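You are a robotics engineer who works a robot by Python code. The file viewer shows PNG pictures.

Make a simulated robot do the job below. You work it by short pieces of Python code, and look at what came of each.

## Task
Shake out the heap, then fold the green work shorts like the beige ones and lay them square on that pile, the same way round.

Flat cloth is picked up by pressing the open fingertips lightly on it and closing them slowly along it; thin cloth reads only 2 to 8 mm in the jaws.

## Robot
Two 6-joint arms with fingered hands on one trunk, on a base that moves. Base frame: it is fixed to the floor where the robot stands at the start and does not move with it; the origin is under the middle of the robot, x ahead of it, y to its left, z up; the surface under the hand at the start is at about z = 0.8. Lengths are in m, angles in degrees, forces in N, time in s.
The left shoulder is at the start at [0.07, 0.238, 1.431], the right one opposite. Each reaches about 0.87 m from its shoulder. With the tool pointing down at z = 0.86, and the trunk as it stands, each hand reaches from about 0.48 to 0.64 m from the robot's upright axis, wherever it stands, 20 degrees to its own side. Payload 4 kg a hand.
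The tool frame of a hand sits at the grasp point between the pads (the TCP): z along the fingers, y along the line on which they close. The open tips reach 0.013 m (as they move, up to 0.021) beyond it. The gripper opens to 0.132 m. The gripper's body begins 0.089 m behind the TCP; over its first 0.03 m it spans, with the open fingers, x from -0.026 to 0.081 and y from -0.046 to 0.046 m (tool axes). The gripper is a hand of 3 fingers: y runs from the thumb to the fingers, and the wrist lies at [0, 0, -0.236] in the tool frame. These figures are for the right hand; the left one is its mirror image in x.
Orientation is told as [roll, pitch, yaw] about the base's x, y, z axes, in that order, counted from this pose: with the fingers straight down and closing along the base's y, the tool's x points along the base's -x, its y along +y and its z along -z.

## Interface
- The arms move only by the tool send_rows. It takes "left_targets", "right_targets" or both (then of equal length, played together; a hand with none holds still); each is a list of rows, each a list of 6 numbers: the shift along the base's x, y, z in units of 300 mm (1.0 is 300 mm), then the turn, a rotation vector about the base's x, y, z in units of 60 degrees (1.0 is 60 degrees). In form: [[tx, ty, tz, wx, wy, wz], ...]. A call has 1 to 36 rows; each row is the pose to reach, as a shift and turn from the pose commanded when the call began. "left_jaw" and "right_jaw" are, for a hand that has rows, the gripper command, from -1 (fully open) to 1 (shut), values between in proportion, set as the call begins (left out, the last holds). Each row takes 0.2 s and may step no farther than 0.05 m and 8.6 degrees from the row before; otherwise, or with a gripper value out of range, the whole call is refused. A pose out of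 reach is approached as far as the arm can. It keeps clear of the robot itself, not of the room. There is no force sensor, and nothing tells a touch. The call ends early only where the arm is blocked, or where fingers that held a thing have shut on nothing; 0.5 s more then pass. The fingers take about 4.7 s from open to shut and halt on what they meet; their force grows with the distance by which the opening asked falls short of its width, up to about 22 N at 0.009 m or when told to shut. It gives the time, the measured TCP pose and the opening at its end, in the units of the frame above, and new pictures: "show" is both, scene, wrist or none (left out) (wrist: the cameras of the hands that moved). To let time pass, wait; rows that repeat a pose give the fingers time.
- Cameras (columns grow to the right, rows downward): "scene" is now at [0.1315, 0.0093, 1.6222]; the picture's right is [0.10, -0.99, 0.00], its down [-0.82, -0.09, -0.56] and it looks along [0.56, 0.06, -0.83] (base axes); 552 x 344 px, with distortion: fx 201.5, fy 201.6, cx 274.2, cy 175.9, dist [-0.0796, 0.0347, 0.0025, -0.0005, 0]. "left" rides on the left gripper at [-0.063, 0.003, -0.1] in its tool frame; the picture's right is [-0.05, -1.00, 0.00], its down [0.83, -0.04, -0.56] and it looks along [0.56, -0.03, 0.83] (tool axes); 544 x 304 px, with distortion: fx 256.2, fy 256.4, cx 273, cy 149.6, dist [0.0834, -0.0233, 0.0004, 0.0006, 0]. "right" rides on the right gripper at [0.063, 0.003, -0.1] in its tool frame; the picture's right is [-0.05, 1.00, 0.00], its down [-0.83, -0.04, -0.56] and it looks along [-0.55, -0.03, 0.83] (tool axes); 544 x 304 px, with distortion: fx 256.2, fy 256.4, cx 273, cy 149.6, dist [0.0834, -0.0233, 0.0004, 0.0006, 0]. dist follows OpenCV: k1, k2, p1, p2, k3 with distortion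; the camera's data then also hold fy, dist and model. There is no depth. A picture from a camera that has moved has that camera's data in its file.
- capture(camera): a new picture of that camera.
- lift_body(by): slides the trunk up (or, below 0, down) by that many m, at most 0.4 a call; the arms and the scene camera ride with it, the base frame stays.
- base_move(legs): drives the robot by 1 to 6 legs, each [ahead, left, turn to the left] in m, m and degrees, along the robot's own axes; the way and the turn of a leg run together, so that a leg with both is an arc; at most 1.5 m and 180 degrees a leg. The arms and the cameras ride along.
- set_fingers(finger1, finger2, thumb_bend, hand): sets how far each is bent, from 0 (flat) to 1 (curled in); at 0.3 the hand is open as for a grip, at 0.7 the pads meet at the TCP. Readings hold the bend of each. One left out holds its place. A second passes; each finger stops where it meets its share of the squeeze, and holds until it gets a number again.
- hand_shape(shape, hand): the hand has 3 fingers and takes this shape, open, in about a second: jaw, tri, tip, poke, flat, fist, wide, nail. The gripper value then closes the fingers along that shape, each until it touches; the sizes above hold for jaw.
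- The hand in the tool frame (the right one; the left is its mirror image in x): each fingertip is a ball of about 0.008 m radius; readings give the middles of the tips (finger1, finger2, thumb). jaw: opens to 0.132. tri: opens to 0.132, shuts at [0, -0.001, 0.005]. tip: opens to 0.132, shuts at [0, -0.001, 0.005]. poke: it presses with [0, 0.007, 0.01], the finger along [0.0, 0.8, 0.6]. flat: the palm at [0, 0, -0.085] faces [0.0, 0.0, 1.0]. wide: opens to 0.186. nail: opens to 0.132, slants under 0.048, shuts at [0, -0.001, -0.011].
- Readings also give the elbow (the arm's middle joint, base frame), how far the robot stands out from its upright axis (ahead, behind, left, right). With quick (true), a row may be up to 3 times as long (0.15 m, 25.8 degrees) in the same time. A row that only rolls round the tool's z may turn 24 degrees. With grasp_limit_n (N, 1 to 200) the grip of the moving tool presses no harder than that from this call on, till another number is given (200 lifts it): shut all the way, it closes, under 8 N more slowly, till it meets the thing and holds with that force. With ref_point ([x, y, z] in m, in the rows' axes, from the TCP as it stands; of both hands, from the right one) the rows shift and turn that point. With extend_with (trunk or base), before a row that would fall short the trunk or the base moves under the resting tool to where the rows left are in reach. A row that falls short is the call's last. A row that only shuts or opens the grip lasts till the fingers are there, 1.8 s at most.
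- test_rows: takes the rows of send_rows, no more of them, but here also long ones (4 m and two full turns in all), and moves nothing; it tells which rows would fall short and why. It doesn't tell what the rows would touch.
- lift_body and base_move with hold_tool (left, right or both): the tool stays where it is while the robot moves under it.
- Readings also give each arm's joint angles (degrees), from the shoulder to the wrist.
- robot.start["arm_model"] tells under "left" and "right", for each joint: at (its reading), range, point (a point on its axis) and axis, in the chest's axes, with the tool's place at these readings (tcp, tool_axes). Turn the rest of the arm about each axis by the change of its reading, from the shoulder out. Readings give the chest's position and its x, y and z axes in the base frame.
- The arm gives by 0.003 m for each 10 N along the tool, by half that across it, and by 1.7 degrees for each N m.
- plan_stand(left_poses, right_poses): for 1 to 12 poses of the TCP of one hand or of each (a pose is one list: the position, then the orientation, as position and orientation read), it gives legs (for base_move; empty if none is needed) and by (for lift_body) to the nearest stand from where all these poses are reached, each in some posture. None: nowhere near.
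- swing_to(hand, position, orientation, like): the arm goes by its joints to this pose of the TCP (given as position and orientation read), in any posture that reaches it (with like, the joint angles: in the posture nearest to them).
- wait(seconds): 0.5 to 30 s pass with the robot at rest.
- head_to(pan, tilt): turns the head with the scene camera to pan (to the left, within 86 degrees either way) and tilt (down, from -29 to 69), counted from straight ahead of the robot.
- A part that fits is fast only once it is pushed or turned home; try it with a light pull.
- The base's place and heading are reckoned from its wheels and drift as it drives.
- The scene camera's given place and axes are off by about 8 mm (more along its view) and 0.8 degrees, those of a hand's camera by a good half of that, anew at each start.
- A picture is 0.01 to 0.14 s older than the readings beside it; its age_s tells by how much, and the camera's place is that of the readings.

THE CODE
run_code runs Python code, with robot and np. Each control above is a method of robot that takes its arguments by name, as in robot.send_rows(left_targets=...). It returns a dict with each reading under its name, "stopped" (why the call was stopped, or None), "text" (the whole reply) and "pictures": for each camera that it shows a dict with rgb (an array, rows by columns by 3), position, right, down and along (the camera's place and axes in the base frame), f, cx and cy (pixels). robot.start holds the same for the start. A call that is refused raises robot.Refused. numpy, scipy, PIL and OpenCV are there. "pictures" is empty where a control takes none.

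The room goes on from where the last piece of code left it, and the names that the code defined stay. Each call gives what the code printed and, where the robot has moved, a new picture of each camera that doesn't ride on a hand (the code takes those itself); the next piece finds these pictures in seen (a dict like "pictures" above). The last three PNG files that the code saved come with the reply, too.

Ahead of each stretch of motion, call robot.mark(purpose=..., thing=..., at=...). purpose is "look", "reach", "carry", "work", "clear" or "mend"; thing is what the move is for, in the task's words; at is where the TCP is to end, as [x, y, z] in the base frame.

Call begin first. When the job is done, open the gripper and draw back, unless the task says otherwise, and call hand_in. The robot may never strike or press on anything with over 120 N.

Request:
begin()

```text
The code runs in /workdir/runs/start0.
time: 0.0
left_position: [0.4555, 0.2935, 0.9985]
left_orientation: [-0.1, -0.1, -0.1]
left_opening: 0.1319
left_shape: jaw
left_bend: [0.3, 0.3, 0.3]
left_fingertips: [[-0.0122, 0.0743, 0.0056], [0.0124, 0.0744, 0.0047], [-0.0002, -0.075, 0.0044]]
left_joint angles: [10.1, 12.1, 0.0, 105.7, 13.2, -115.3, 93.5]
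left_elbow: [0.155, 0.305, 1.127]
right_position: [0.6351, -0.0633, 1.0451]
right_orientation: [0.0, 0.0, -0.1]
right_opening: 0.1319
right_shape: jaw
right_bend: [0.3, 0.3, 0.3]
right_fingertips: [[0.0127, 0.074, 0.0051], [-0.0117, 0.073, 0.0058], [0.0006, -0.0745, 0.004]]
right_joint angles: [50.5, -18.2, 0.0, 47.8, -11.6, -99.4, -77.7]
right_elbow: [0.324, -0.137, 1.26]
trunk travel left (down, up): [-0.876, 0.064]
robot x, y, heading: [-0.0026, 0.0006, 0.1]
stands out: [0.68, 0.24, 0.38, 0.31]
chest position: [0.0041, 0.0011, 1.4303]
chest axes: [[1.0, 0.0, -0.0029], [0.0, 1.0, -0.0008], [0.0029, 0.0008, 1.0]]
head pan, tilt: [6.0, 55.7]
at 0 s; pictures: scene
```

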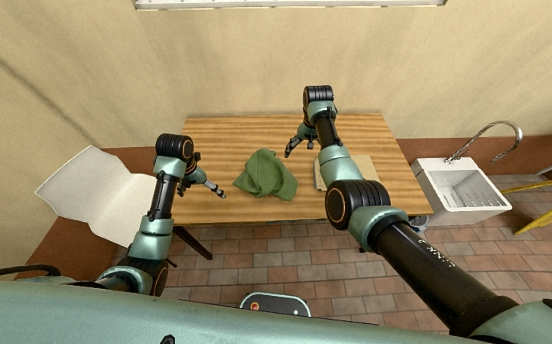

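```python
from PIL import Image
import cv2
print(robot.start.keys())
print(robot.start['arm_model'])
def save(p,name,s=2,crop=None):
    im=Image.fromarray(p['rgb'])
    if crop: im=im.crop(crop)
    im=im.resize((im.width*s,im.height*s),Image.LANCZOS); im.save(name)
P={}
for c in ['scene','left','right']:
    r=robot.capture(camera=c)
    print(r.keys())
    p=r['pictures'][c]; P[c]=p
    print({k:v for k,v in p.items() if k!='rgb'})
save(P['scene'],'s.png',4,(150,70,450,260))
save(P['left'],'l.png');save(P['right'],'r.png')
```

```text
dict_keys(['stopped', 'text', 'time', 'left_position', 'left_orientation', 'left_opening', 'left_shape', 'left_bend', 'left_fingertips', 'left_joint angles', 'left_elbow', 'right_position', 'right_orientation', 'right_opening', 'right_shape', 'right_bend', 'right_fingertips', 'right_joint angles', 'right_elbow', 'trunk travel left (down, up)', 'robot x, y, heading', 'stands out', 'chest position', 'chest axes', 'head pan, tilt', 'pictures', 'arm_model'])
{'left': {'at': [10.13, 12.08, 0.0, 105.72, 13.2, -115.25, 93.55], 'range': [[-66.0, 170.0], [-23.0, 147.0], [0.0, 0.0], [2.0, 144.0], [-164.0, 164.0], [-115.0, 115.0], [-172.0, 172.0]], 'point': [[0.0659, 0.1668, 0.0008], [0.0659, 0.2366, 0.0008], [0.0827, 0.2568, -0.0917], [0.1513, 0.3039, -0.3022], [0.2552, 0.3042, -0.2848], [0.4482, 0.292, -0.192], [0.4485, 0.292, -0.247]], 'axis': [[0.0, -1.0, -0.0008], [0.9839, -0.0001, 0.1787], [0.0, 0.0, 0.0], [0.0374, -0.9777, -0.2066], [-0.8998, 0.057, -0.4326], [-0.0629, -0.998, -0.0007], [-0.0067, -0.0003, 1.0]], 'slides': [False, False, False, False, False, False, False], 'tcp': [0.4497, 0.292, -0.4283], 'tool_axes': [[-1.0, 0.001, -0.0067], [0.001, 1.0, 0.0003], [0.0067, 0.0003, -1.0]]}, 'right': {'at': [50.48, -18.22, 0.0, 47.85, -11.63,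 -99.38, -77.66], 'range': [[-66.0, 170.0], [-23.0, 147.0], [0.0, 0.0], [2.0, 144.0], [-164.0, 164.0], [-115.0, 115.0], [-172.0, 172.0]], 'point': [[0.0659, -0.1689, 0.0005], [0.0659, -0.2387, 0.0005], [0.1365, -0.2086, -0.0574], [0.3203, -0.1384, -0.1694], [0.421, -0.1102, -0.1812], [0.6276, -0.0652, -0.1449], [0.6279, -0.0652, -0.1999]], 'axis': [[0.0, -1.0, -0.0008], [-0.6341, 0.0006, -0.7732], [0.0, 0.0, 0.0], [0.2418, -0.9497, -0.199], [0.963, 0.2098, 0.1692], [0.2129, -0.9771, -0.0003], [0.0061, 0.0017, -1.0]], 'slides': [False, False, False, False, False, False, False], 'tcp': [0.6291, -0.0649, -0.3812], 'tool_axes': [[-1.0, 0.0009, -0.0061], [0.0009, 1.0, 0.0017], [0.0061, 0.0017, -1.0]]}}
dict_keys(['stopped', 'text', 'taken', 'pictures'])
{'position': array([0.1315, 0.0093, 1.6222]), 'right': array([ 1.038e-01, -9.946e-01,  5.000e-04]), 'down': array([-0.8234, -0.0862, -0.5609]), 'along': array([ 0.5579,  0.0579, -0.8279]), 'f': 201.5, 'cx': 274.2, 'cy': 175.9, 'fy': 201.6, 'dist': array([-0.0796,  0.0347,  0.0025, -0.0005,  0.    ]), 'model': 'radial', 'age_s': 0.019}
dict_keys(['stopped', 'text', 'taken', 'pictures'])
{'position': array([0.5178, 0.2968, 1.0983]), 'right': array([ 0.0501, -0.9987,  0.001 ]), 'down': array([-0.8312, -0.0411,  0.5544]), 'along': array([-0.5537, -0.0286, -0.8323]), 'f': 256.2, 'cx': 273.0, 'cy': 149.6, 'fy': 256.4, 'dist': array([ 0.0834, -0.0233,  0.0004,  0.0006,  0.    ]), 'model': 'radial', 'age_s': 0.024}
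dict_keys(['stopped', 'text', 'taken', 'pictures'])
{'position': array([ 0.5727, -0.0606,  1.145 ]), 'right': array([5.350e-02, 9.986e-01, 1.000e-04]), 'down': array([ 0.8303, -0.0445,  0.5556]), 'along': array([ 0.5548, -0.0296, -0.8314]), 'f': 256.2, 'cx': 273.0, 'cy': 149.6, 'fy': 256.4, 'dist': array([ 0.0834, -0.0233,  0.0004,  0.0006,  0.    ]), 'model': 'radial', 'age_s': 0.052}
at 0 s; pictures: s.png, l.png, r.png
```

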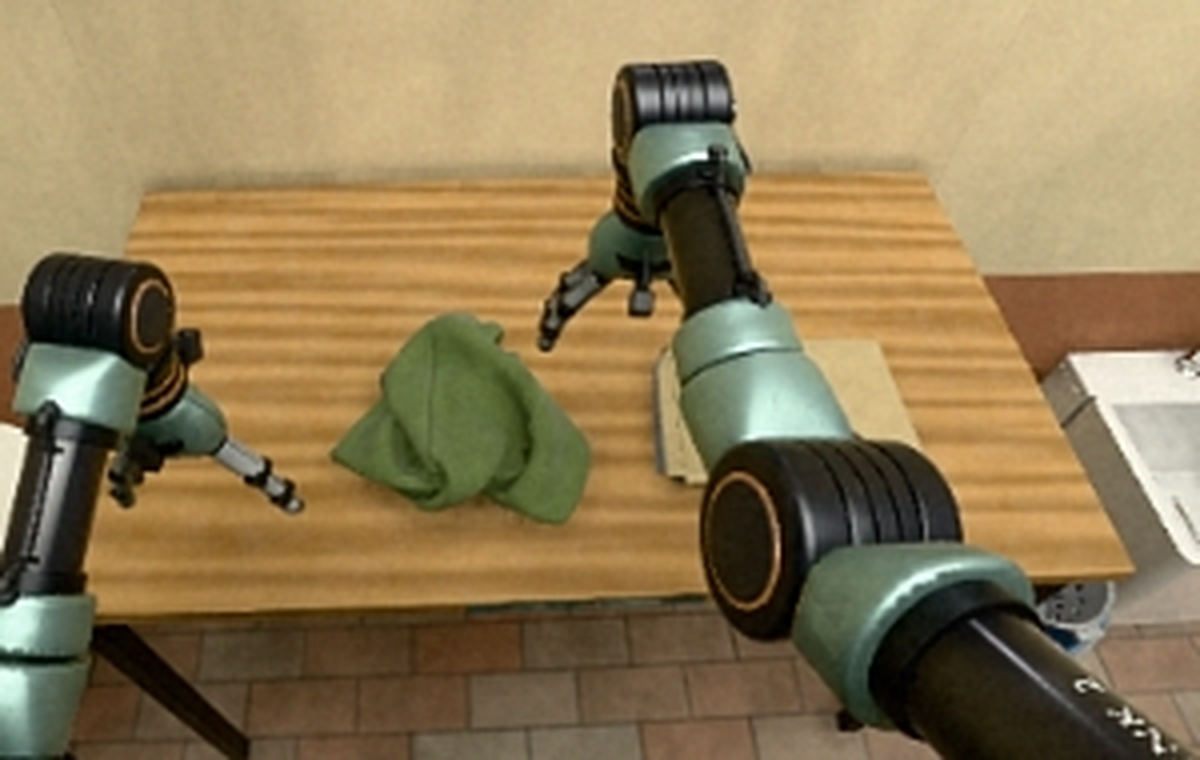

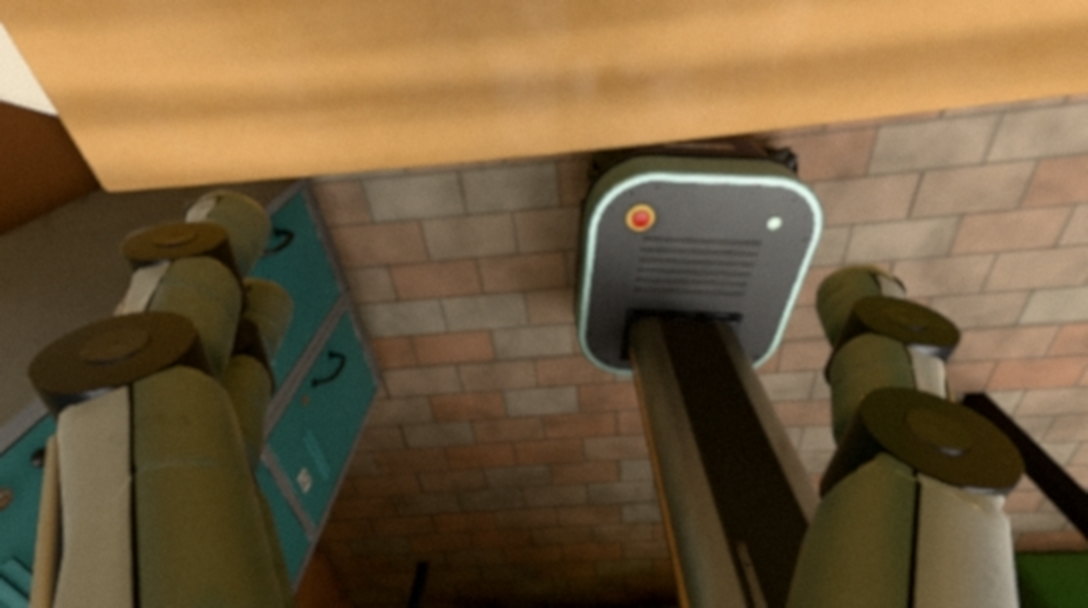

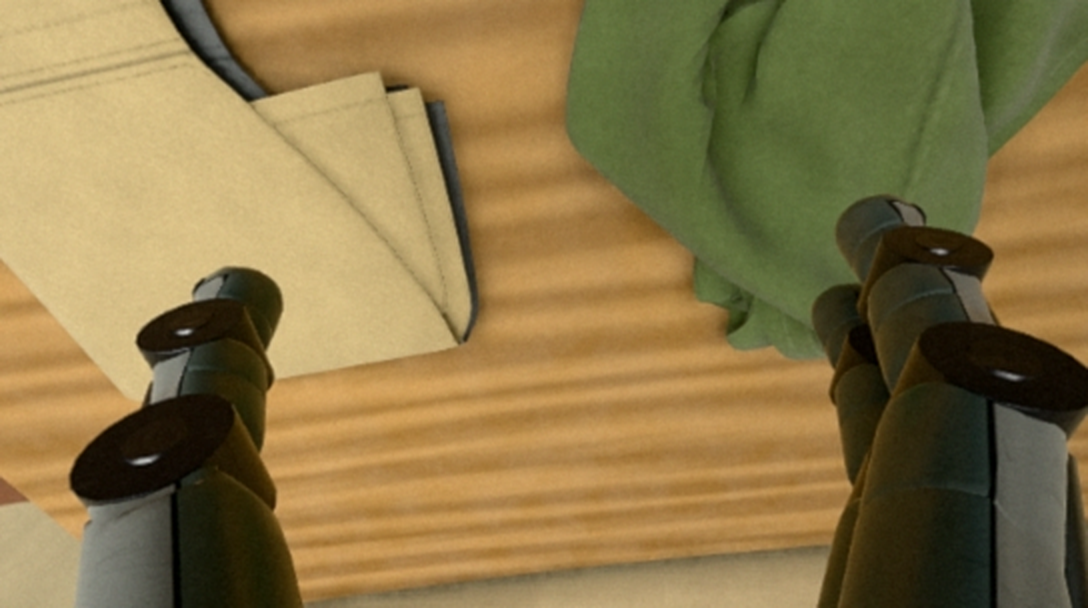

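```python
from PIL import ImageDraw
def proj(p,X):
    X=np.asarray(X,float); d=X-p['position']
    R=np.array([p['right'],p['down'],p['along']])
    c=d@R.T
    x=c[...,0]/c[...,2]; y=c[...,1]/c[...,2]
    k1,k2,p1,p2,k3=p['dist']; r2=x*x+y*y
    f=1+k1*r2+k2*r2*r2+k3*r2**3
    xd=x*f+2*p1*x*y+p2*(r2+2*x*x); yd=y*f+p1*(r2+2*y*y)+2*p2*x*y
    u=p['f']*xd+p['cx']; v=p['fy']*yd+p['cy']
    bad=(c[...,2]<=0.01)|(r2>3.2)
    u=np.where(bad,-999,u); v=np.where(bad,-999,v)
    return np.stack([u,v],-1)
def ray(p,u,v):
    K=np.array([[p['f'],0,p['cx']],[0,p['fy'],p['cy']],[0,0,1.]])
    n=cv2.undistortPointsIter(np.array([[[u,v]]],float),K,np.array(p['dist'],float),None,None,(3,100,1e-9))[0,0]
    d=n[0]*p['right']+n[1]*p['down']+p['along']; return d/np.linalg.norm(d)
def onz(p,u,v,z=0.8):
    d=ray(p,u,v); return p['position']+d*(z-p['position'][2])/d[2]
def tri(obs):
    A=np.zeros((3,3));b=np.zeros(3)
    for p,u,v in obs:
        d=ray(p,u,v);M=np.eye(3)-np.outer(d,d);A+=M;b+=M@p['position']
    X=np.linalg.solve(A,b)
    return X,[np.round(proj(p,X)-[u,v],1) for p,u,v in obs]
def top(p,name,z=0.8,xr=(0.3,1.05),yr=(-0.7,0.6),ppm=1000,grid=0.05,gain=1.0):
    xs=np.arange(xr[1],xr[0],-1/ppm); ys=np.arange(yr[1],yr[0],-1/ppm)
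    X,Y=np.meshgrid(xs,ys,indexing='ij')
    uv=proj(p,np.stack([X,Y,np.full_like(X,z)],-1)).astype(np.float32)
    im=cv2.remap(p['rgb'],uv[...,0],uv[...,1],cv2.INTER_CUBIC)
    im=np.clip(im*gain,0,255).astype(np.uint8)
    I=Image.fromarray(im)
    if grid:
        D=ImageDraw.Draw(I)
        gx=np.arange(np.ceil(xr[0]/grid)*grid,xr[1],grid); gy=np.arange(np.ceil(yr[0]/grid)*grid,yr[1],grid)
        for x in gx:
            D.text((2,(xr[1]-x)*ppm-5),'%.2f'%x,fill=(0,0,255))
            for y in gy:
                a,b=(yr[1]-y)*ppm,(xr[1]-x)*ppm
                D.line([a-2,b,a+2,b],fill=(0,0,255));D.line([a,b-2,a,b+2],fill=(0,0,255))
        for y in gy: D.text(((yr[1]-y)*ppm-12,2),'%.2f'%y,fill=(0,0,255))
    if name: I.save(name)
    return im
top(P['scene'],'a.png');top(P['right'],'b.png');top(P['left'],'c.png')
```

```text
at 0 s; pictures: a.png, b.png, c.png
```

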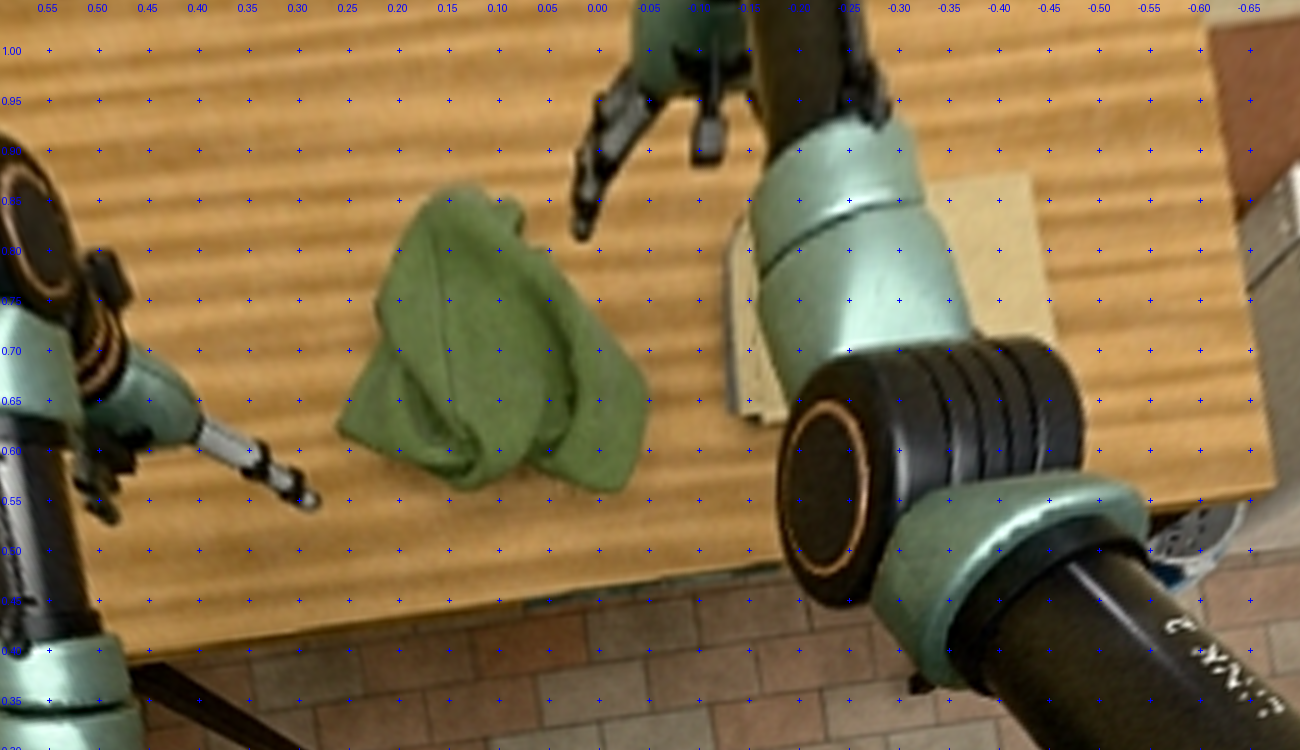

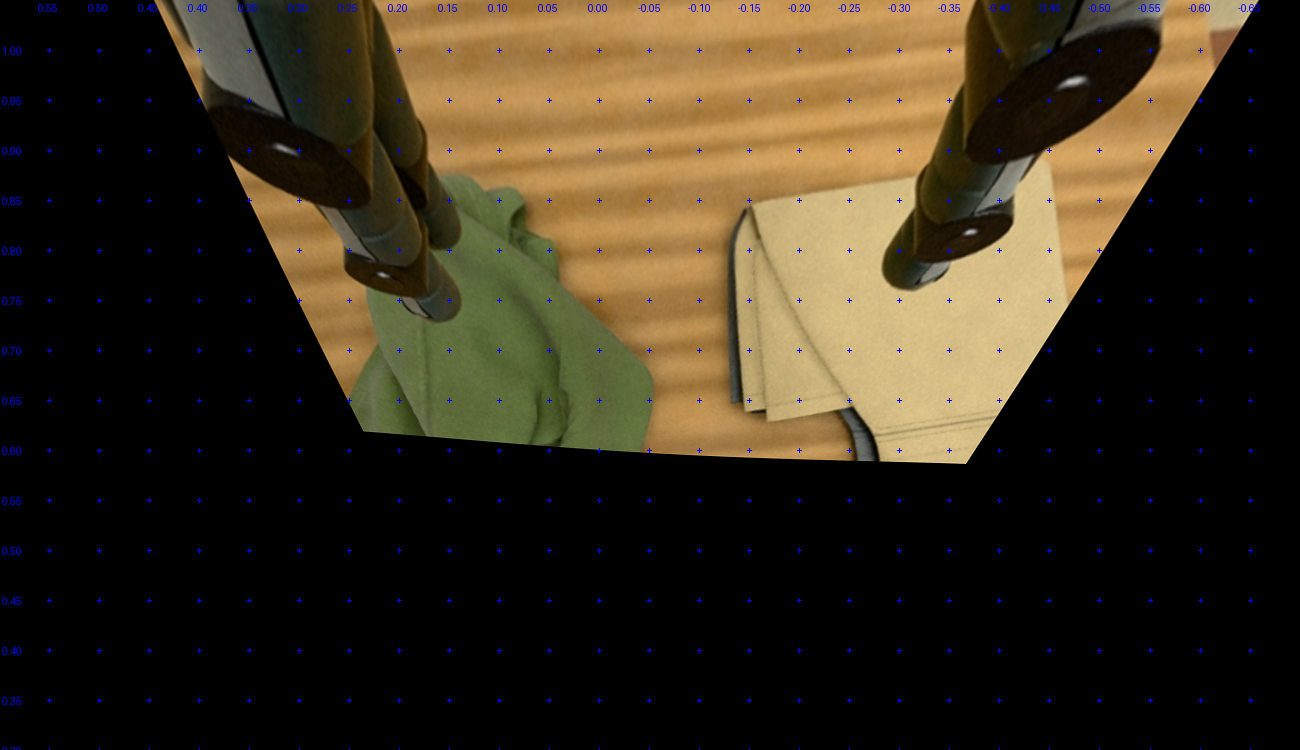

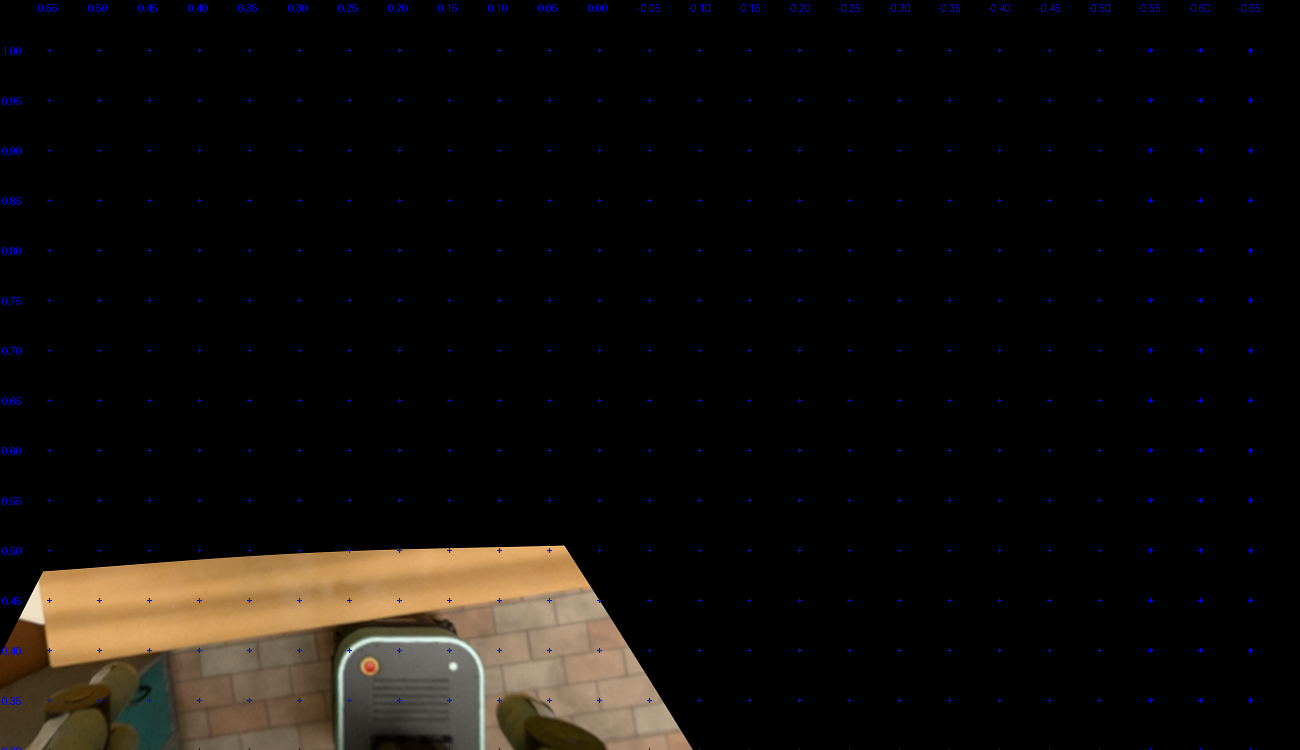

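```python
def avg(cam,n=6):
    ps=[robot.capture(camera=cam)['pictures'][cam] for i in range(n)]
    p=dict(ps[-1]); p['rgb']=np.clip(np.mean([q['rgb'].astype(float) for q in ps],0)+.5,0,255).astype(np.uint8); return p
def enh(p,name,crop=None,s=4,lo=1,hi=99.5,gam=1.0):
    a=p['rgb']
    if crop: a=a[crop[1]:crop[3],crop[0]:crop[2]]
    a=cv2.resize(a,None,fx=s,fy=s,interpolation=cv2.INTER_CUBIC)
    lab=cv2.cvtColor(a,cv2.COLOR_RGB2LAB)
    lab[...,0]=cv2.createCLAHE(clipLimit=2.5,tileGridSize=(4,4)).apply(lab[...,0])
    Image.fromarray(cv2.cvtColor(lab,cv2.COLOR_LAB2RGB)).save(name)
S0=avg('scene');R0=avg('right')
enh(S0,'a.png',(222,138,310,210),12)
enh(R0,'b.png',(270,0,544,200),4)
enh(R0,'c.png',(0,0,270,220),4)
```

```text
at 0 s; pictures: a.png, b.png, c.png
```

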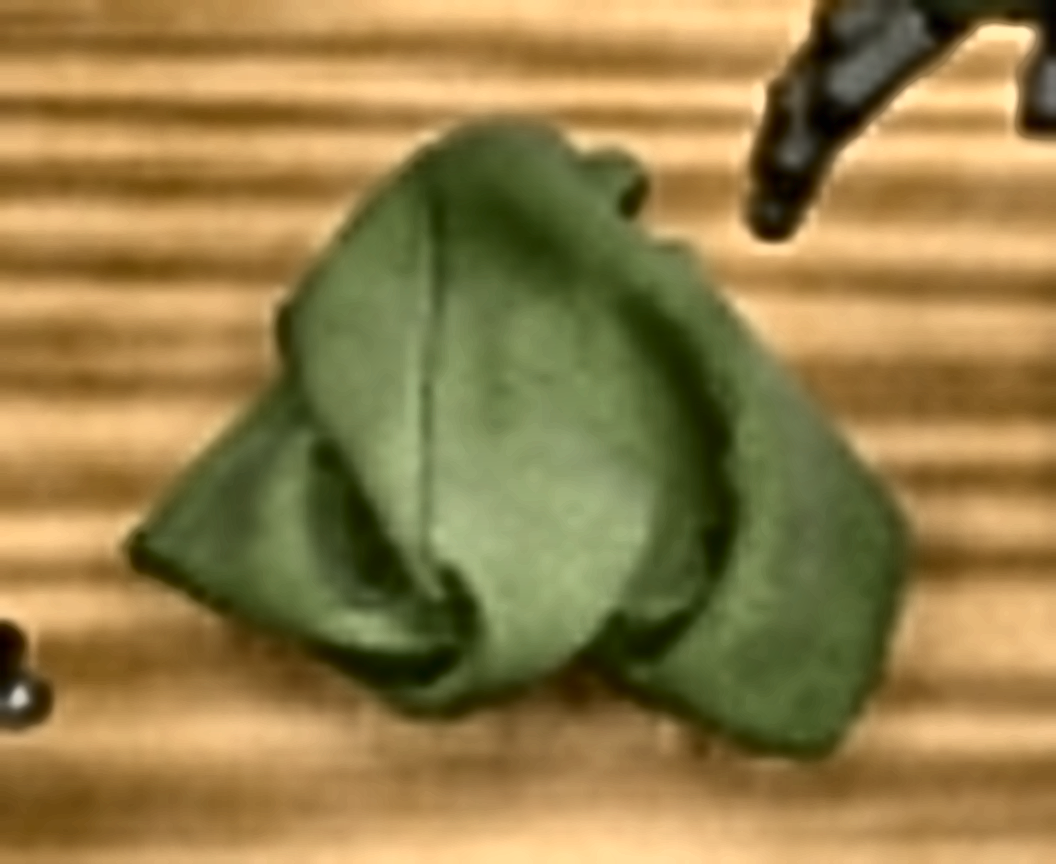

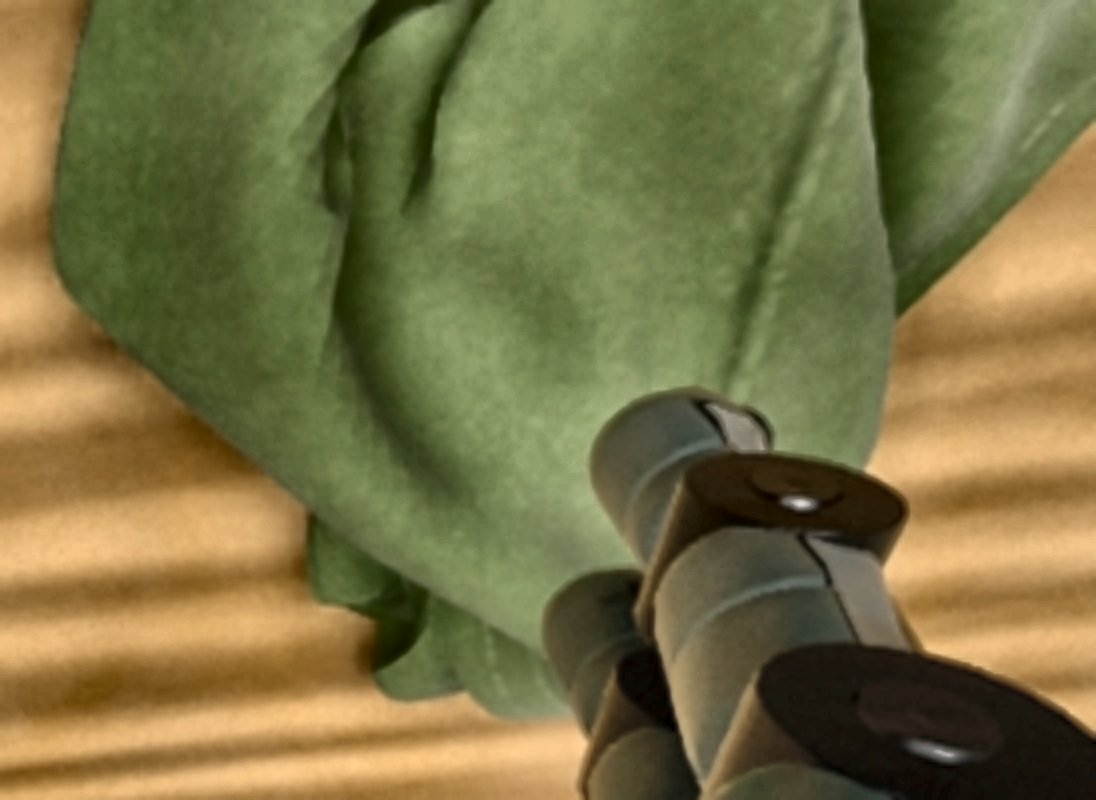

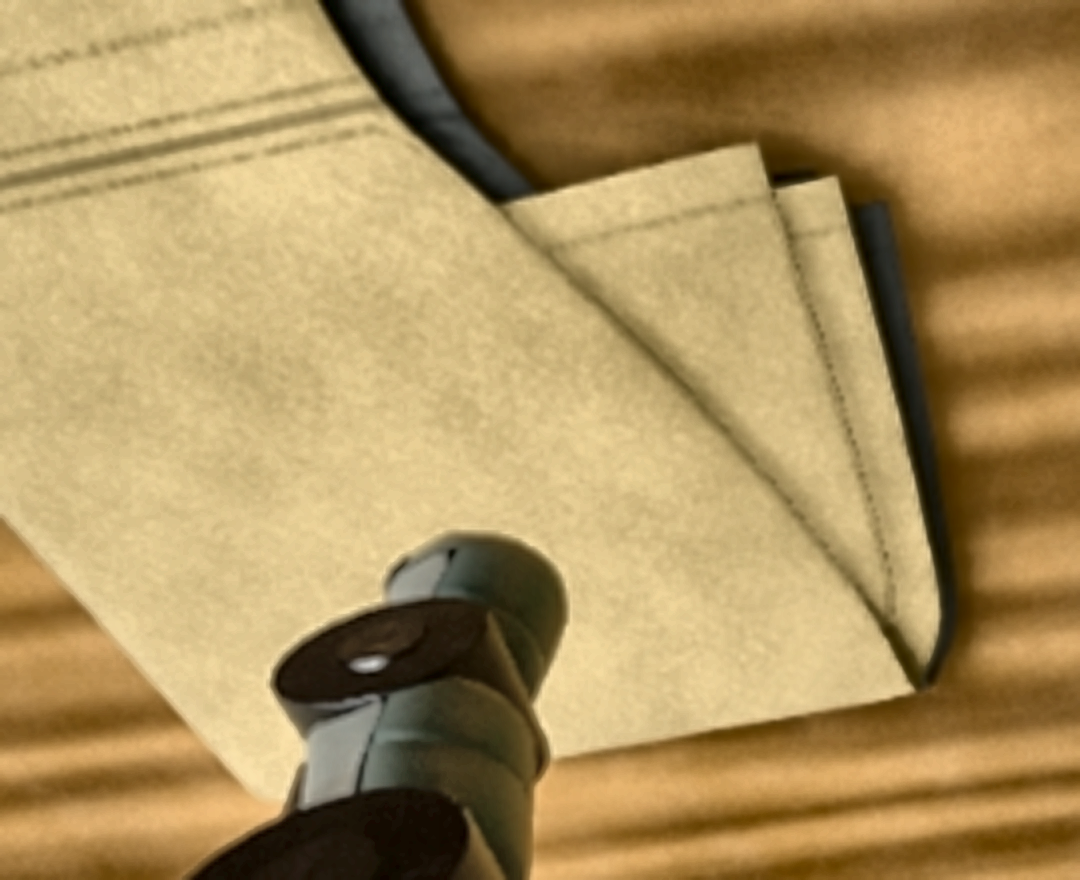

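```python
from scipy.spatial.transform import Rotation as Rot, Slerp
from scipy.optimize import least_squares
AM=robot.start['arm_model']
R0m=np.diag([-1.,1,-1])
def ori2R(o): return Rot.from_euler('xyz',o,degrees=True).as_matrix()@R0m
def R2ori(R): return Rot.from_matrix(R@R0m).as_euler('xyz',degrees=True)
def fk(h,q):
    m=AM[h]; R=np.eye(3); t=np.zeros(3); pts=[]
    for i in range(7):
        p=np.array(m['point'][i]); a=np.array(m['axis'][i]); pts.append(R@p+t)
        if np.linalg.norm(a)<.5: continue
        Ri=Rot.from_rotvec(a/np.linalg.norm(a)*np.radians(q[i]-m['at'][i])).as_matrix()
        t=R@(p-Ri@p)+t; R=R@Ri
    return R@np.array(m['tcp'])+t, R@np.array(m['tool_axes']).T, pts
def Rz(a): return Rot.from_euler('z',a,degrees=True).as_matrix()
idx=[0,1,3,4,5,6]
def ik(h,pos,R,chest,head=0,q0=None):
    m=AM[h]; C=Rz(head); p=C.T@(np.array(pos)-chest); Rt=C.T@R
    rg=np.array(m['range'])[idx]
    if q0 is None: q0=m['at']
    x0=np.clip(np.array(q0)[idx],rg[:,0]+.5,rg[:,1]-.5)
    def f(x):
        q=np.zeros(7);q[idx]=x; a,b,_=fk(h,q)
        return np.r_[(a-p)*1000,Rot.from_matrix(b@Rt.T).as_rotvec()*200]
    s=least_squares(f,x0,bounds=(rg[:,0],rg[:,1]),max_nfev=40)
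    q=np.zeros(7);q[idx]=s.x
    return q,np.linalg.norm(s.fun),[C@x+chest for x in fk(h,q)[2]]
def tool(yaw,tilt=0,az=0):
    # tool with given yaw, then fingers leaned by tilt towards azimuth az
    ax=np.array([np.sin(np.radians(az)),-np.cos(np.radians(az)),0])
    return Rot.from_rotvec(ax*np.radians(tilt)).as_matrix()@Rz(yaw)@R0m
print(tool(0,30,0)[:,2])
for cz in [1.43,1.33,1.23]:
  for tilt in [0,20,40]:
    s=''
    q=None
    for x in np.arange(0.2,0.96,0.05):
        q,e,pts=ik('left',[x,0.2,0.815],tool(-90,tilt,0),np.array([0,0,cz]),0,q0=[10,10,0,90,0,-90,0])
        s+=' %.2f'%x if e<2 else '  -- '
    print(cz,tilt,s)
# table edges
for c,uv in [('scene',(150+1131/4,70+572/4)),('scene',(150+922/4,70+173/4)),('scene',(150+145/4,70+194/4)),('left',(106/2,190/2)),('left',(1088/2-1,94/2))]:
    print(c,onz(P[c],uv[0]-.5,uv[1]-.5).round(3))
```

```text
[ 0.5        0.        -0.8660254]
1.43 0  0.20 0.25 0.30 0.35 0.40 0.45 0.50 0.55  --   --   --   --   --   --   --   -- 
1.43 20  0.20 0.25 0.30 0.35 0.40 0.45 0.50 0.55 0.60 0.65  --   --   --   --   --   -- 
1.43 40  0.20 0.25 0.30 0.35 0.40 0.45 0.50 0.55 0.60 0.65  --   --   --   --   --   -- 
1.33 0  0.20 0.25 0.30 0.35 0.40 0.45 0.50 0.55 0.60  --   --   --   --   --   --   -- 
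1.33 20  0.20 0.25 0.30 0.35 0.40 0.45 0.50 0.55 0.60 0.65 0.70  --   --   --   --   -- 
1.33 40   --  0.25 0.30 0.35 0.40 0.45 0.50 0.55 0.60 0.65 0.70 0.75  --   --   --   -- 
1.23 0   --  0.25  --   --   --   --   --  0.55 0.60 0.65  --   --   --   --   --   -- 
1.23 20   --   --   --  0.35 0.40 0.45 0.50 0.55 0.60 0.65 0.70 0.75  --   --   --   -- 
1.23 40   --   --   --  0.35 0.40 0.45 0.50 0.55 0.60 0.65 0.70 0.75 0.80  --   --   -- 
scene [ 0.562 -0.67   0.8  ]
scene [ 1.251 -0.566  0.8  ]
scene [1.066 0.665 0.8  ]
left [0.384 0.549 0.8  ]
left [0.463 0.011 0.8  ]
at 0 s; pictures: none, as the robot has not moved
```

```python
TH=8.3
def W(u,v,z=0.8): return Rz(TH)@np.array([u,v,z])
def UV(X): return Rz(-TH)@np.asarray(X,float)
def show(r):
    for k in ['stopped','time','left_position','left_orientation','left_opening','right_position','right_orientation','right_opening','robot x, y, heading','chest position']:
        if k in r: print(k,r[k],end='; ')
    print()
robot.mark(purpose='reach',thing='heap of green work shorts',at=[0.59,0.48,1.0])
r=robot.base_move(legs=[[0.195,0.113,8.2]]); show(r); print(r['text'])
LAST=r
def topT(p,name,z=0.8,ur=(0.4,1.2),vr=(-0.8,0.55),ppm=1000,grid=0.05,gain=1.0,clahe=False,marks=()):
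    us=ur[1]-(np.arange(int((ur[1]-ur[0])*ppm)))/ppm; vs=vr[1]-(np.arange(int((vr[1]-vr[0])*ppm)))/ppm
    U,V=np.meshgrid(us,vs,indexing='ij')
    X=np.stack([U,V,np.full_like(U,z)],-1)@Rz(TH).T
    uv=proj(p,X).astype(np.float32)
    im=cv2.remap(p['rgb'],uv[...,0],uv[...,1],cv2.INTER_CUBIC)
    im=np.clip(im*gain,0,255).astype(np.uint8)
    if clahe:
        lab=cv2.cvtColor(im,cv2.COLOR_RGB2LAB); lab[...,0]=cv2.createCLAHE(clipLimit=2.0,tileGridSize=(4,4)).apply(lab[...,0]); im=cv2.cvtColor(lab,cv2.COLOR_LAB2RGB)
    I=Image.fromarray(im); D=ImageDraw.Draw(I)
    if grid:
        gx=np.arange(np.ceil(ur[0]/grid)*grid,ur[1],grid); gy=np.arange(np.ceil(vr[0]/grid)*grid,vr[1],grid)
        for x in gx:
            D.text((2,(ur[1]-x)*ppm-5),'%.2f'%x,fill=(0,0,255))
            for y in gy:
                a,b=(vr[1]-y)*ppm,(ur[1]-x)*ppm
                D.line([a-2,b,a+2,b],fill=(0,0,255));D.line([a,b-2,a,b+2],fill=(0,0,255))
        for y in gy: D.text(((vr[1]-y)*ppm-12,2),'%.2f'%y,fill=(0,0,255))
    for m in marks:
        a,b=(vr[1]-m[1])*ppm,(ur[1]-m[0])*ppm; D.ellipse([a-4,b-4,a+4,b+4],outline=(255,0,0))
    if name: I.save(name)
    return im
S1=avg('scene');R1=avg('right');L1=avg('left')
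topT(S1,'a.png');save(R1,'b.png');save(L1,'c.png')
```

```text
stopped None; time 2.3; left_position [0.5975, 0.4886, 0.9978]; left_orientation [-0.2, 0.1, 8.7]; left_opening 0.1319; right_position [0.829, 0.1628, 1.0446]; right_orientation [-0.1, 0.1, 8.7]; right_opening 0.1319; robot x, y, heading [0.192, 0.1291, 8.7]; chest position [0.1962, 0.1313, 1.4303]; 
time: 2.3
left_position: [0.5975, 0.4886, 0.9978]
left_orientation: [-0.2, 0.1, 8.7]
left_opening: 0.1319
left_shape: jaw
left_bend: [0.3, 0.3, 0.3]
left_fingertips: [[-0.0122, 0.0743, 0.0056], [0.0124, 0.0744, 0.0047], [-0.0002, -0.075, 0.0044]]
left_joint angles: [10.2, 12.1, 0.0, 105.7, 13.3, -115.3, 93.6]
left_elbow: [0.297, 0.454, 1.128]
right_position: [0.829, 0.1628, 1.0446]
right_orientation: [-0.1, 0.1, 8.7]
right_opening: 0.1319
right_shape: jaw
right_bend: [0.3, 0.3, 0.3]
right_fingertips: [[0.0127, 0.074, 0.0051], [-0.0117, 0.073, 0.0058], [0.0006, -0.0745, 0.004]]
right_joint angles: [50.4, -18.2, 0.0, 48.0, -11.7, -99.5, -77.7]
right_elbow: [0.532, 0.042, 1.26]
trunk travel left (down, up): [-0.876, 0.064]
robot x, y, heading: [0.192, 0.1291, 8.7]
stands out: [0.68, 0.27, 0.38, 0.3]
chest position: [0.1962, 0.1313, 1.4303]
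chest axes: [[0.9884, 0.1519, -0.004], [-0.1519, 0.9884, -0.0013], [0.0038, 0.0019, 1.0]]
head pan, tilt: [6.0, 55.7]
at 2 s; pictures: scene, a.png, b.png, c.png
```

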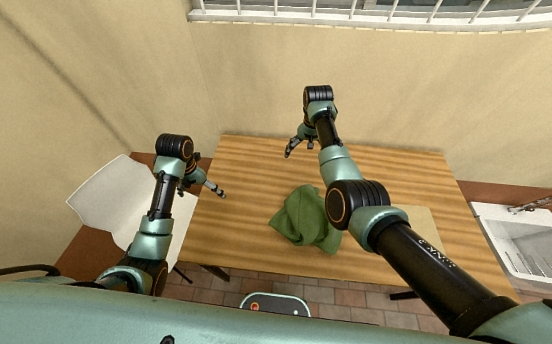

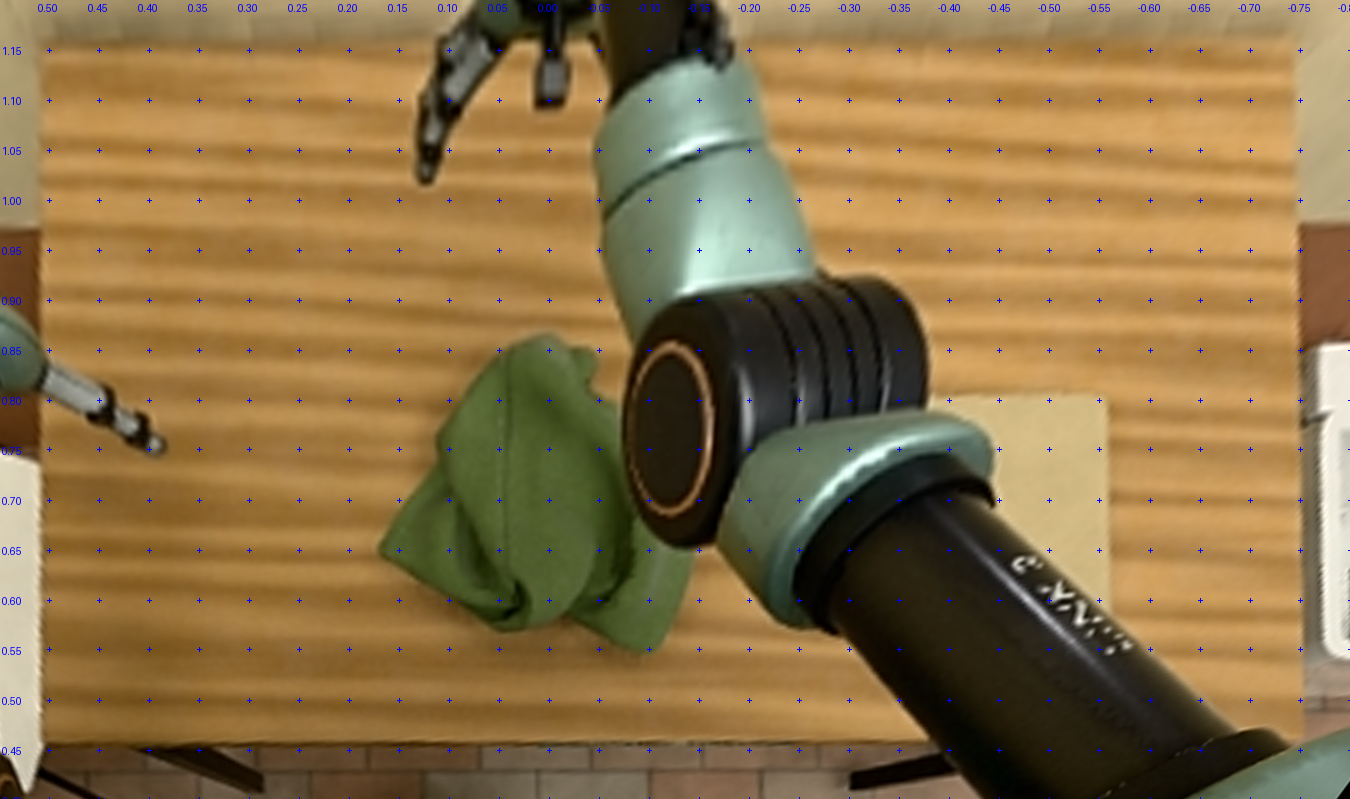

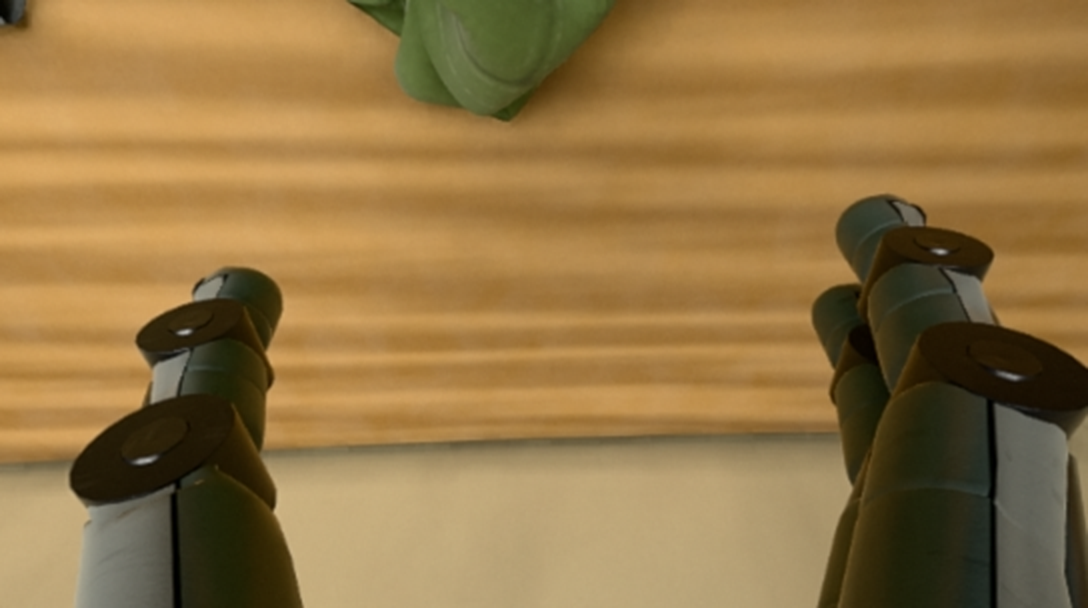

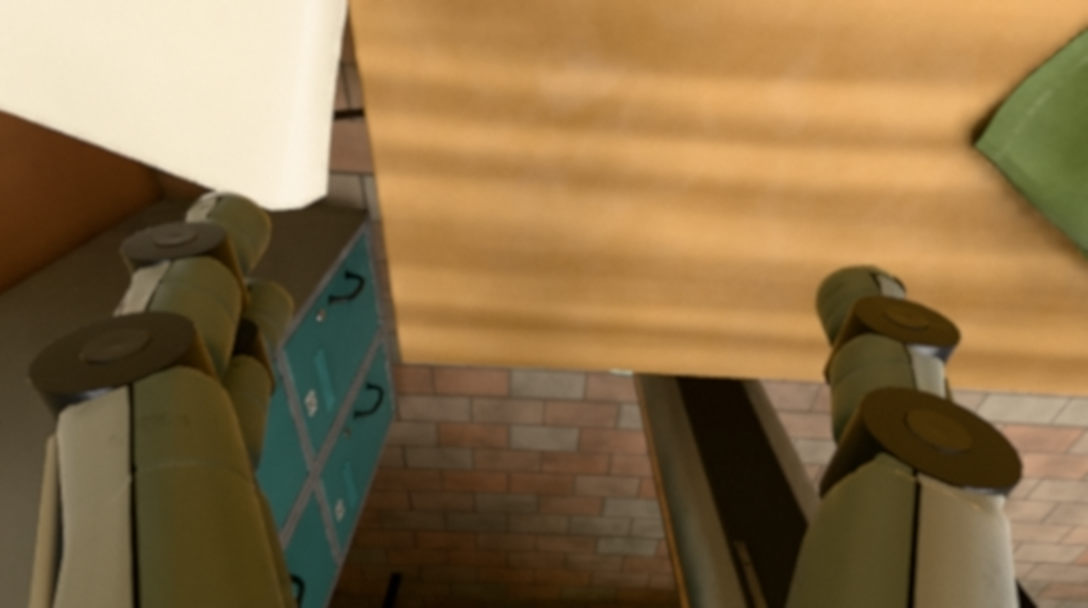

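```python
enh(R1,'a.png',(165,0,315,75),8)
enh(L1,'b.png',(460,0,544,140),6)
print(tri([(L1,487.5,71.5),(S1,268.3,222.2)]))
print(proj(S1,W(.65,.17)),proj(S0,W(.65,.17)))
for z in (0.78,0.8,0.82):
    print(z,UV(onz(L1,200.5,181,z)).round(3),UV(onz(P['left'],52.5,94.5,z)).round(3),UV(onz(L1,487.5,71.5,z)).round(3))
topT(R1,'c.png',ur=(0.7,1.2),vr=(-0.25,0.25),ppm=2000)
```

```text
(array([0.61631177, 0.26073633, 0.8155693 ]), [array([-0.8,  0.5]), array([ 0.1, -0.1])])
[268.35580442 222.83883435] [232.39848105 183.87435638]
0.78 [0.445 0.501 0.78 ] [0.453 0.506 0.78 ] [0.638 0.139 0.78 ]
0.8 [0.463 0.495 0.8  ] [0.459 0.488 0.8  ] [0.644 0.156 0.8  ]
0.82 [0.48  0.489 0.82 ] [0.466 0.47  0.82 ] [0.649 0.172 0.82 ]
at 2 s; pictures: a.png, b.png, c.png
```

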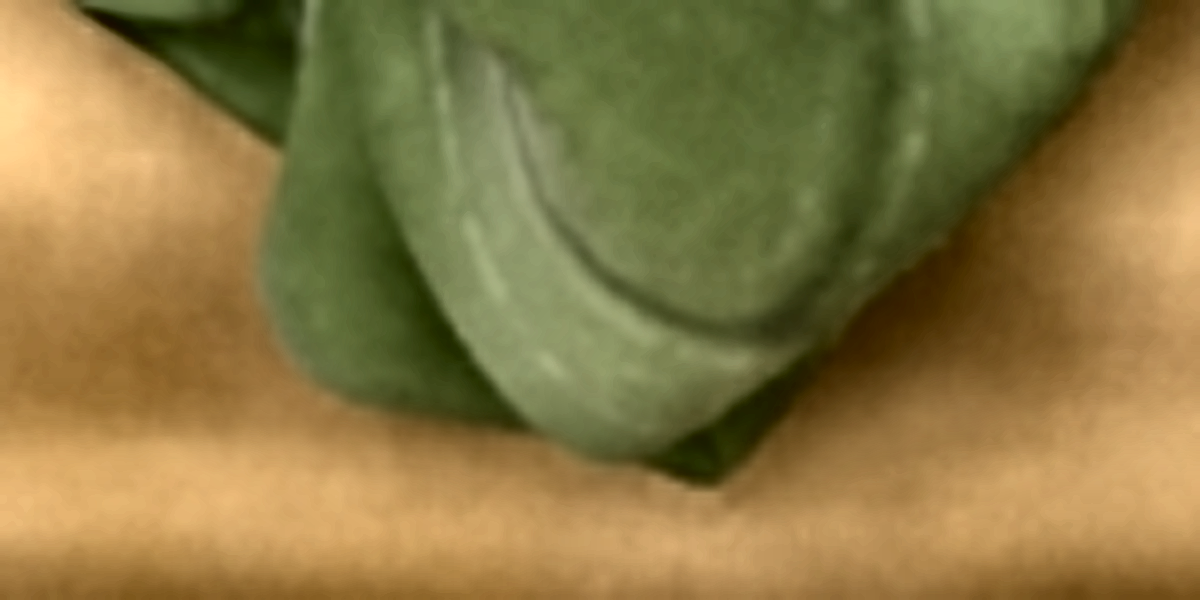

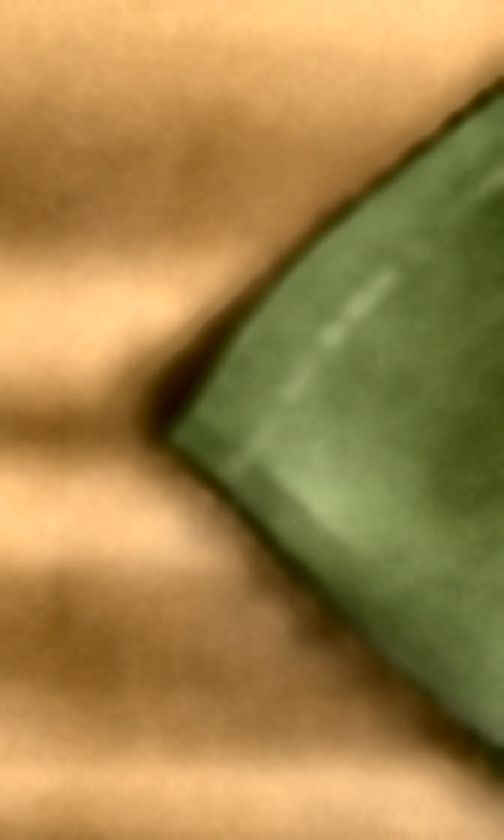

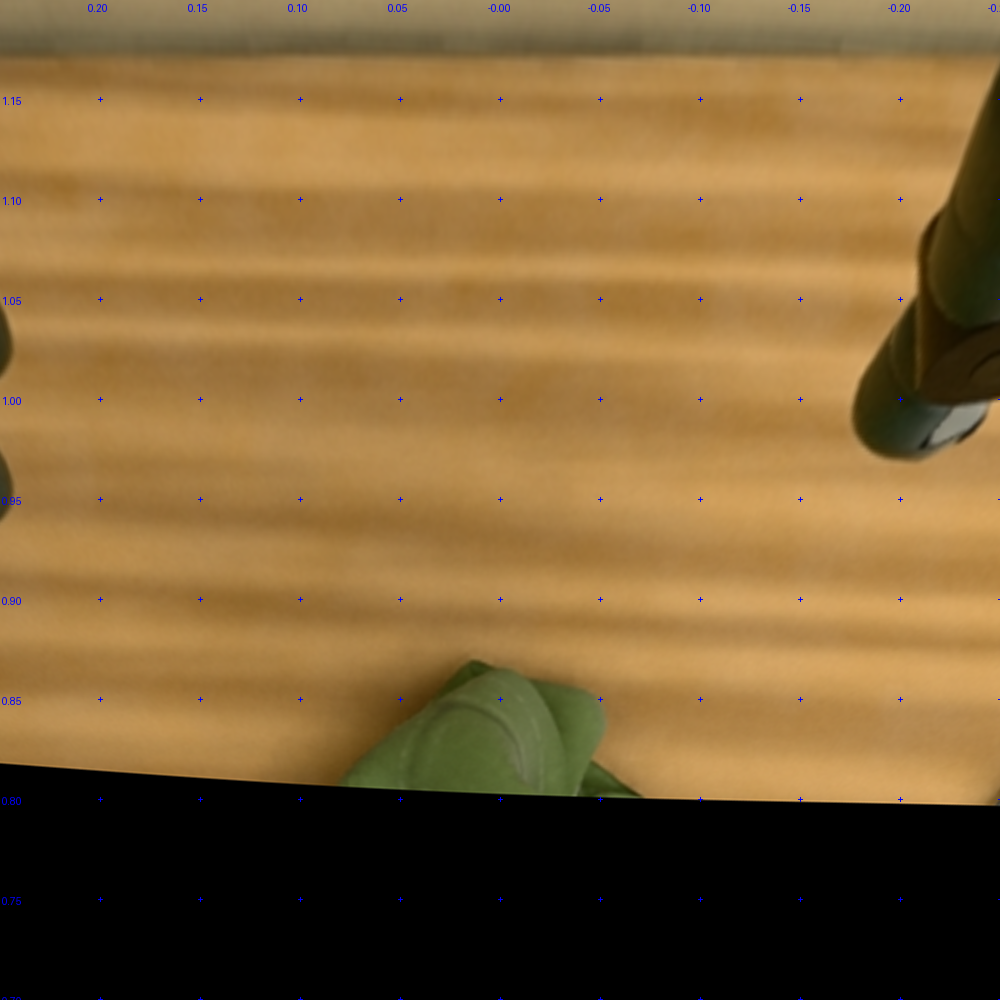

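```python
from scipy.interpolate import PchipInterpolator
from scipy.spatial.transform import RotationSpline
CMD={}
def sync(r,hands=('left','right')):
    for h in hands: CMD[h]=(np.array(r[h+'_position'],float),ori2R(r[h+'_orientation']))
sync(LAST)
def T(yaw,tilt=0,az=0): return Rz(TH)@tool(yaw,tilt,az)   # in table axes
def dense(h,wps,smooth=True,start=None):
    st=start or CMD[h]
    ps=np.array([st[0]]+[w[0] for w in wps]); Rs=Rot.from_matrix([st[1]]+[w[1] for w in wps])
    t=np.arange(len(ps)); tt=np.linspace(0,t[-1],60*t[-1]+1)
    pp=PchipInterpolator(t,ps)(tt) if (smooth and len(ps)>2) else np.stack([np.interp(tt,t,ps[:,i]) for i in range(3)],1)
    return pp,Slerp(t,Rs)(tt)
def plan(step=0.04,astep=7.5,smooth=True,ease=True,nmin=1,**wp):
    D={h:dense(h,w,smooth) for h,w in wp.items()}
    c=np.max([np.maximum(np.linalg.norm(np.diff(p,axis=0),axis=1)/step,np.degrees((R[1:]*R[:-1].inv()).magnitude())/astep) for p,R in D.values()],0)+1e-7
    s=np.r_[0,np.cumsum(c)]; n=max(nmin,int(np.ceil(s[-1])))
    w=np.ones(n)
    if ease and n>=3:
        n+=1; w=np.ones(n); w[0]=w[-1]=0.5
    k=np.interp(np.cumsum(w)/w.sum()*s[-1],s,np.arange(len(s)))
    out={}
    for h,(p,R) in D.items():
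        ii=np.arange(len(p)); sl=Slerp(ii,R)(np.clip(k,0,len(p)-1)).as_matrix()
        out[h]=[(np.array([np.interp(a,ii,p[:,j]) for j in range(3)]),sl[i]) for i,a in enumerate(k)]
    return out
def rows(h,poses):
    p0,Q=CMD[h]
    return [[float(x) for x in np.r_[(p-p0)/0.3,np.degrees(Rot.from_matrix(R@Q.T).as_rotvec())/60]] for p,R in poses]
def check(pl,dz=0,verbose=True):
    ok=True
    for h,poses in pl.items():
        q=LAST[h+'_joint angles']; ch=np.array(LAST['chest position'])+[0,0,dz]; hd=LAST['robot x, y, heading'][2]
        worst=0;jm=0;es=[];ez=9
        for p,R in poses:
            q2,e,pts=ik(h,p,R,ch,hd,q); jm=max(jm,np.abs(q2-np.array(q)).max()); q=q2; es.append(round(e)); ez=min(ez,pts[3][2])
        if verbose: print(h,len(poses),'err',es if max(es)>1 else 0,'maxjump %.0f'%jm,'q',q.round(0),'elbow',UV(pts[3]).round(2),'min elbow z %.2f'%ez)
        ok&=max(es)<3
    return ok
def test(pl):
    print(robot.test_rows(**{h+'_targets':rows(h,p[:36]) for h,p in pl.items()})['text'])
def st(r=None):
    r=r or LAST
    print('t',r['time'],'stopped',r['stopped'],'chest z',r['chest position'][2])
    for h in ('left','right'):
        print(' ',h,UV(r[h+'_position']).round(4),'cmd',UV(CMD[h][0]).round(4),'dir',(Rz(-TH)@ori2R(r[h+'_orientation'])[:,2]).round(2),'open',r[h+'_opening'],'bend',r[h+'_bend'])
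def run(pl,**kw):
    global LAST
    n=len(next(iter(pl.values()))); i=0
    while i<n:
        j=min(n,i+36)
        # keep each call's turn well under half a turn
        for m in range(i,j):
            if any(np.degrees(Rot.from_matrix(p[m][1]@CMD[h][1].T).magnitude())>172 for h,p in pl.items()): j=m;break
        r=robot.send_rows(**{h+'_targets':rows(h,p[i:j]) for h,p in pl.items()},**kw); LAST=r
        for h,p in pl.items(): CMD[h]=p[j-1]
        if r['stopped'] or any(np.linalg.norm(np.array(r[h+'_position'])-CMD[h][0])>0.012 for h in pl):
            print('!!',r['text'][:900]); st(r); sync(r,pl.keys()); return r
        i=j
    st(r); return r
def jaw(op): return float(np.clip(1-2*op/0.132,-1,1))
pl=plan(right=[(W(0.745,-0.03,1.01),T(0))],left=[(W(0.60,0.33,1.0),T(-60,30,-70))])
check(pl); test(pl)
```

```text
right 10 err 0 maxjump 6 q [  25.  -16.    0.   85.  -15. -110.  -88.] elbow [ 0.44 -0.05  1.16] min elbow z 1.16
left 10 err 0 maxjump 7 q [-11.  31.   0. 119.  56. -86.  46.] elbow [0.25 0.5  1.16] min elbow z 1.13
right hand would fall short: row 2, 3, 4, 5, 6, 7, 8, 9, 10 (row 2: the arm would meet the robot's body; short by 0.009 m and 0.0 degrees; no clear posture reaches the last pose from here; it does with the base 0.0 m ahead and 0.1 to the left; it does with the tool turned by [15.0, 2.0, 0.0] degrees about the base axes; with extend_with the robot looks for a place from which the rows are in reach)
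left fingertips at the last pose, as now bent (base frame): [[0.611, 0.446, 0.997], [0.598, 0.462, 0.985], [0.486, 0.365, 1.005]]
right fingertips at the last pose, as now bent (base frame): [[0.717, 0.148, 1.007], [0.741, 0.151, 1.007], [0.75, 0.002, 1.008]]
at 2 s; pictures: scene
```

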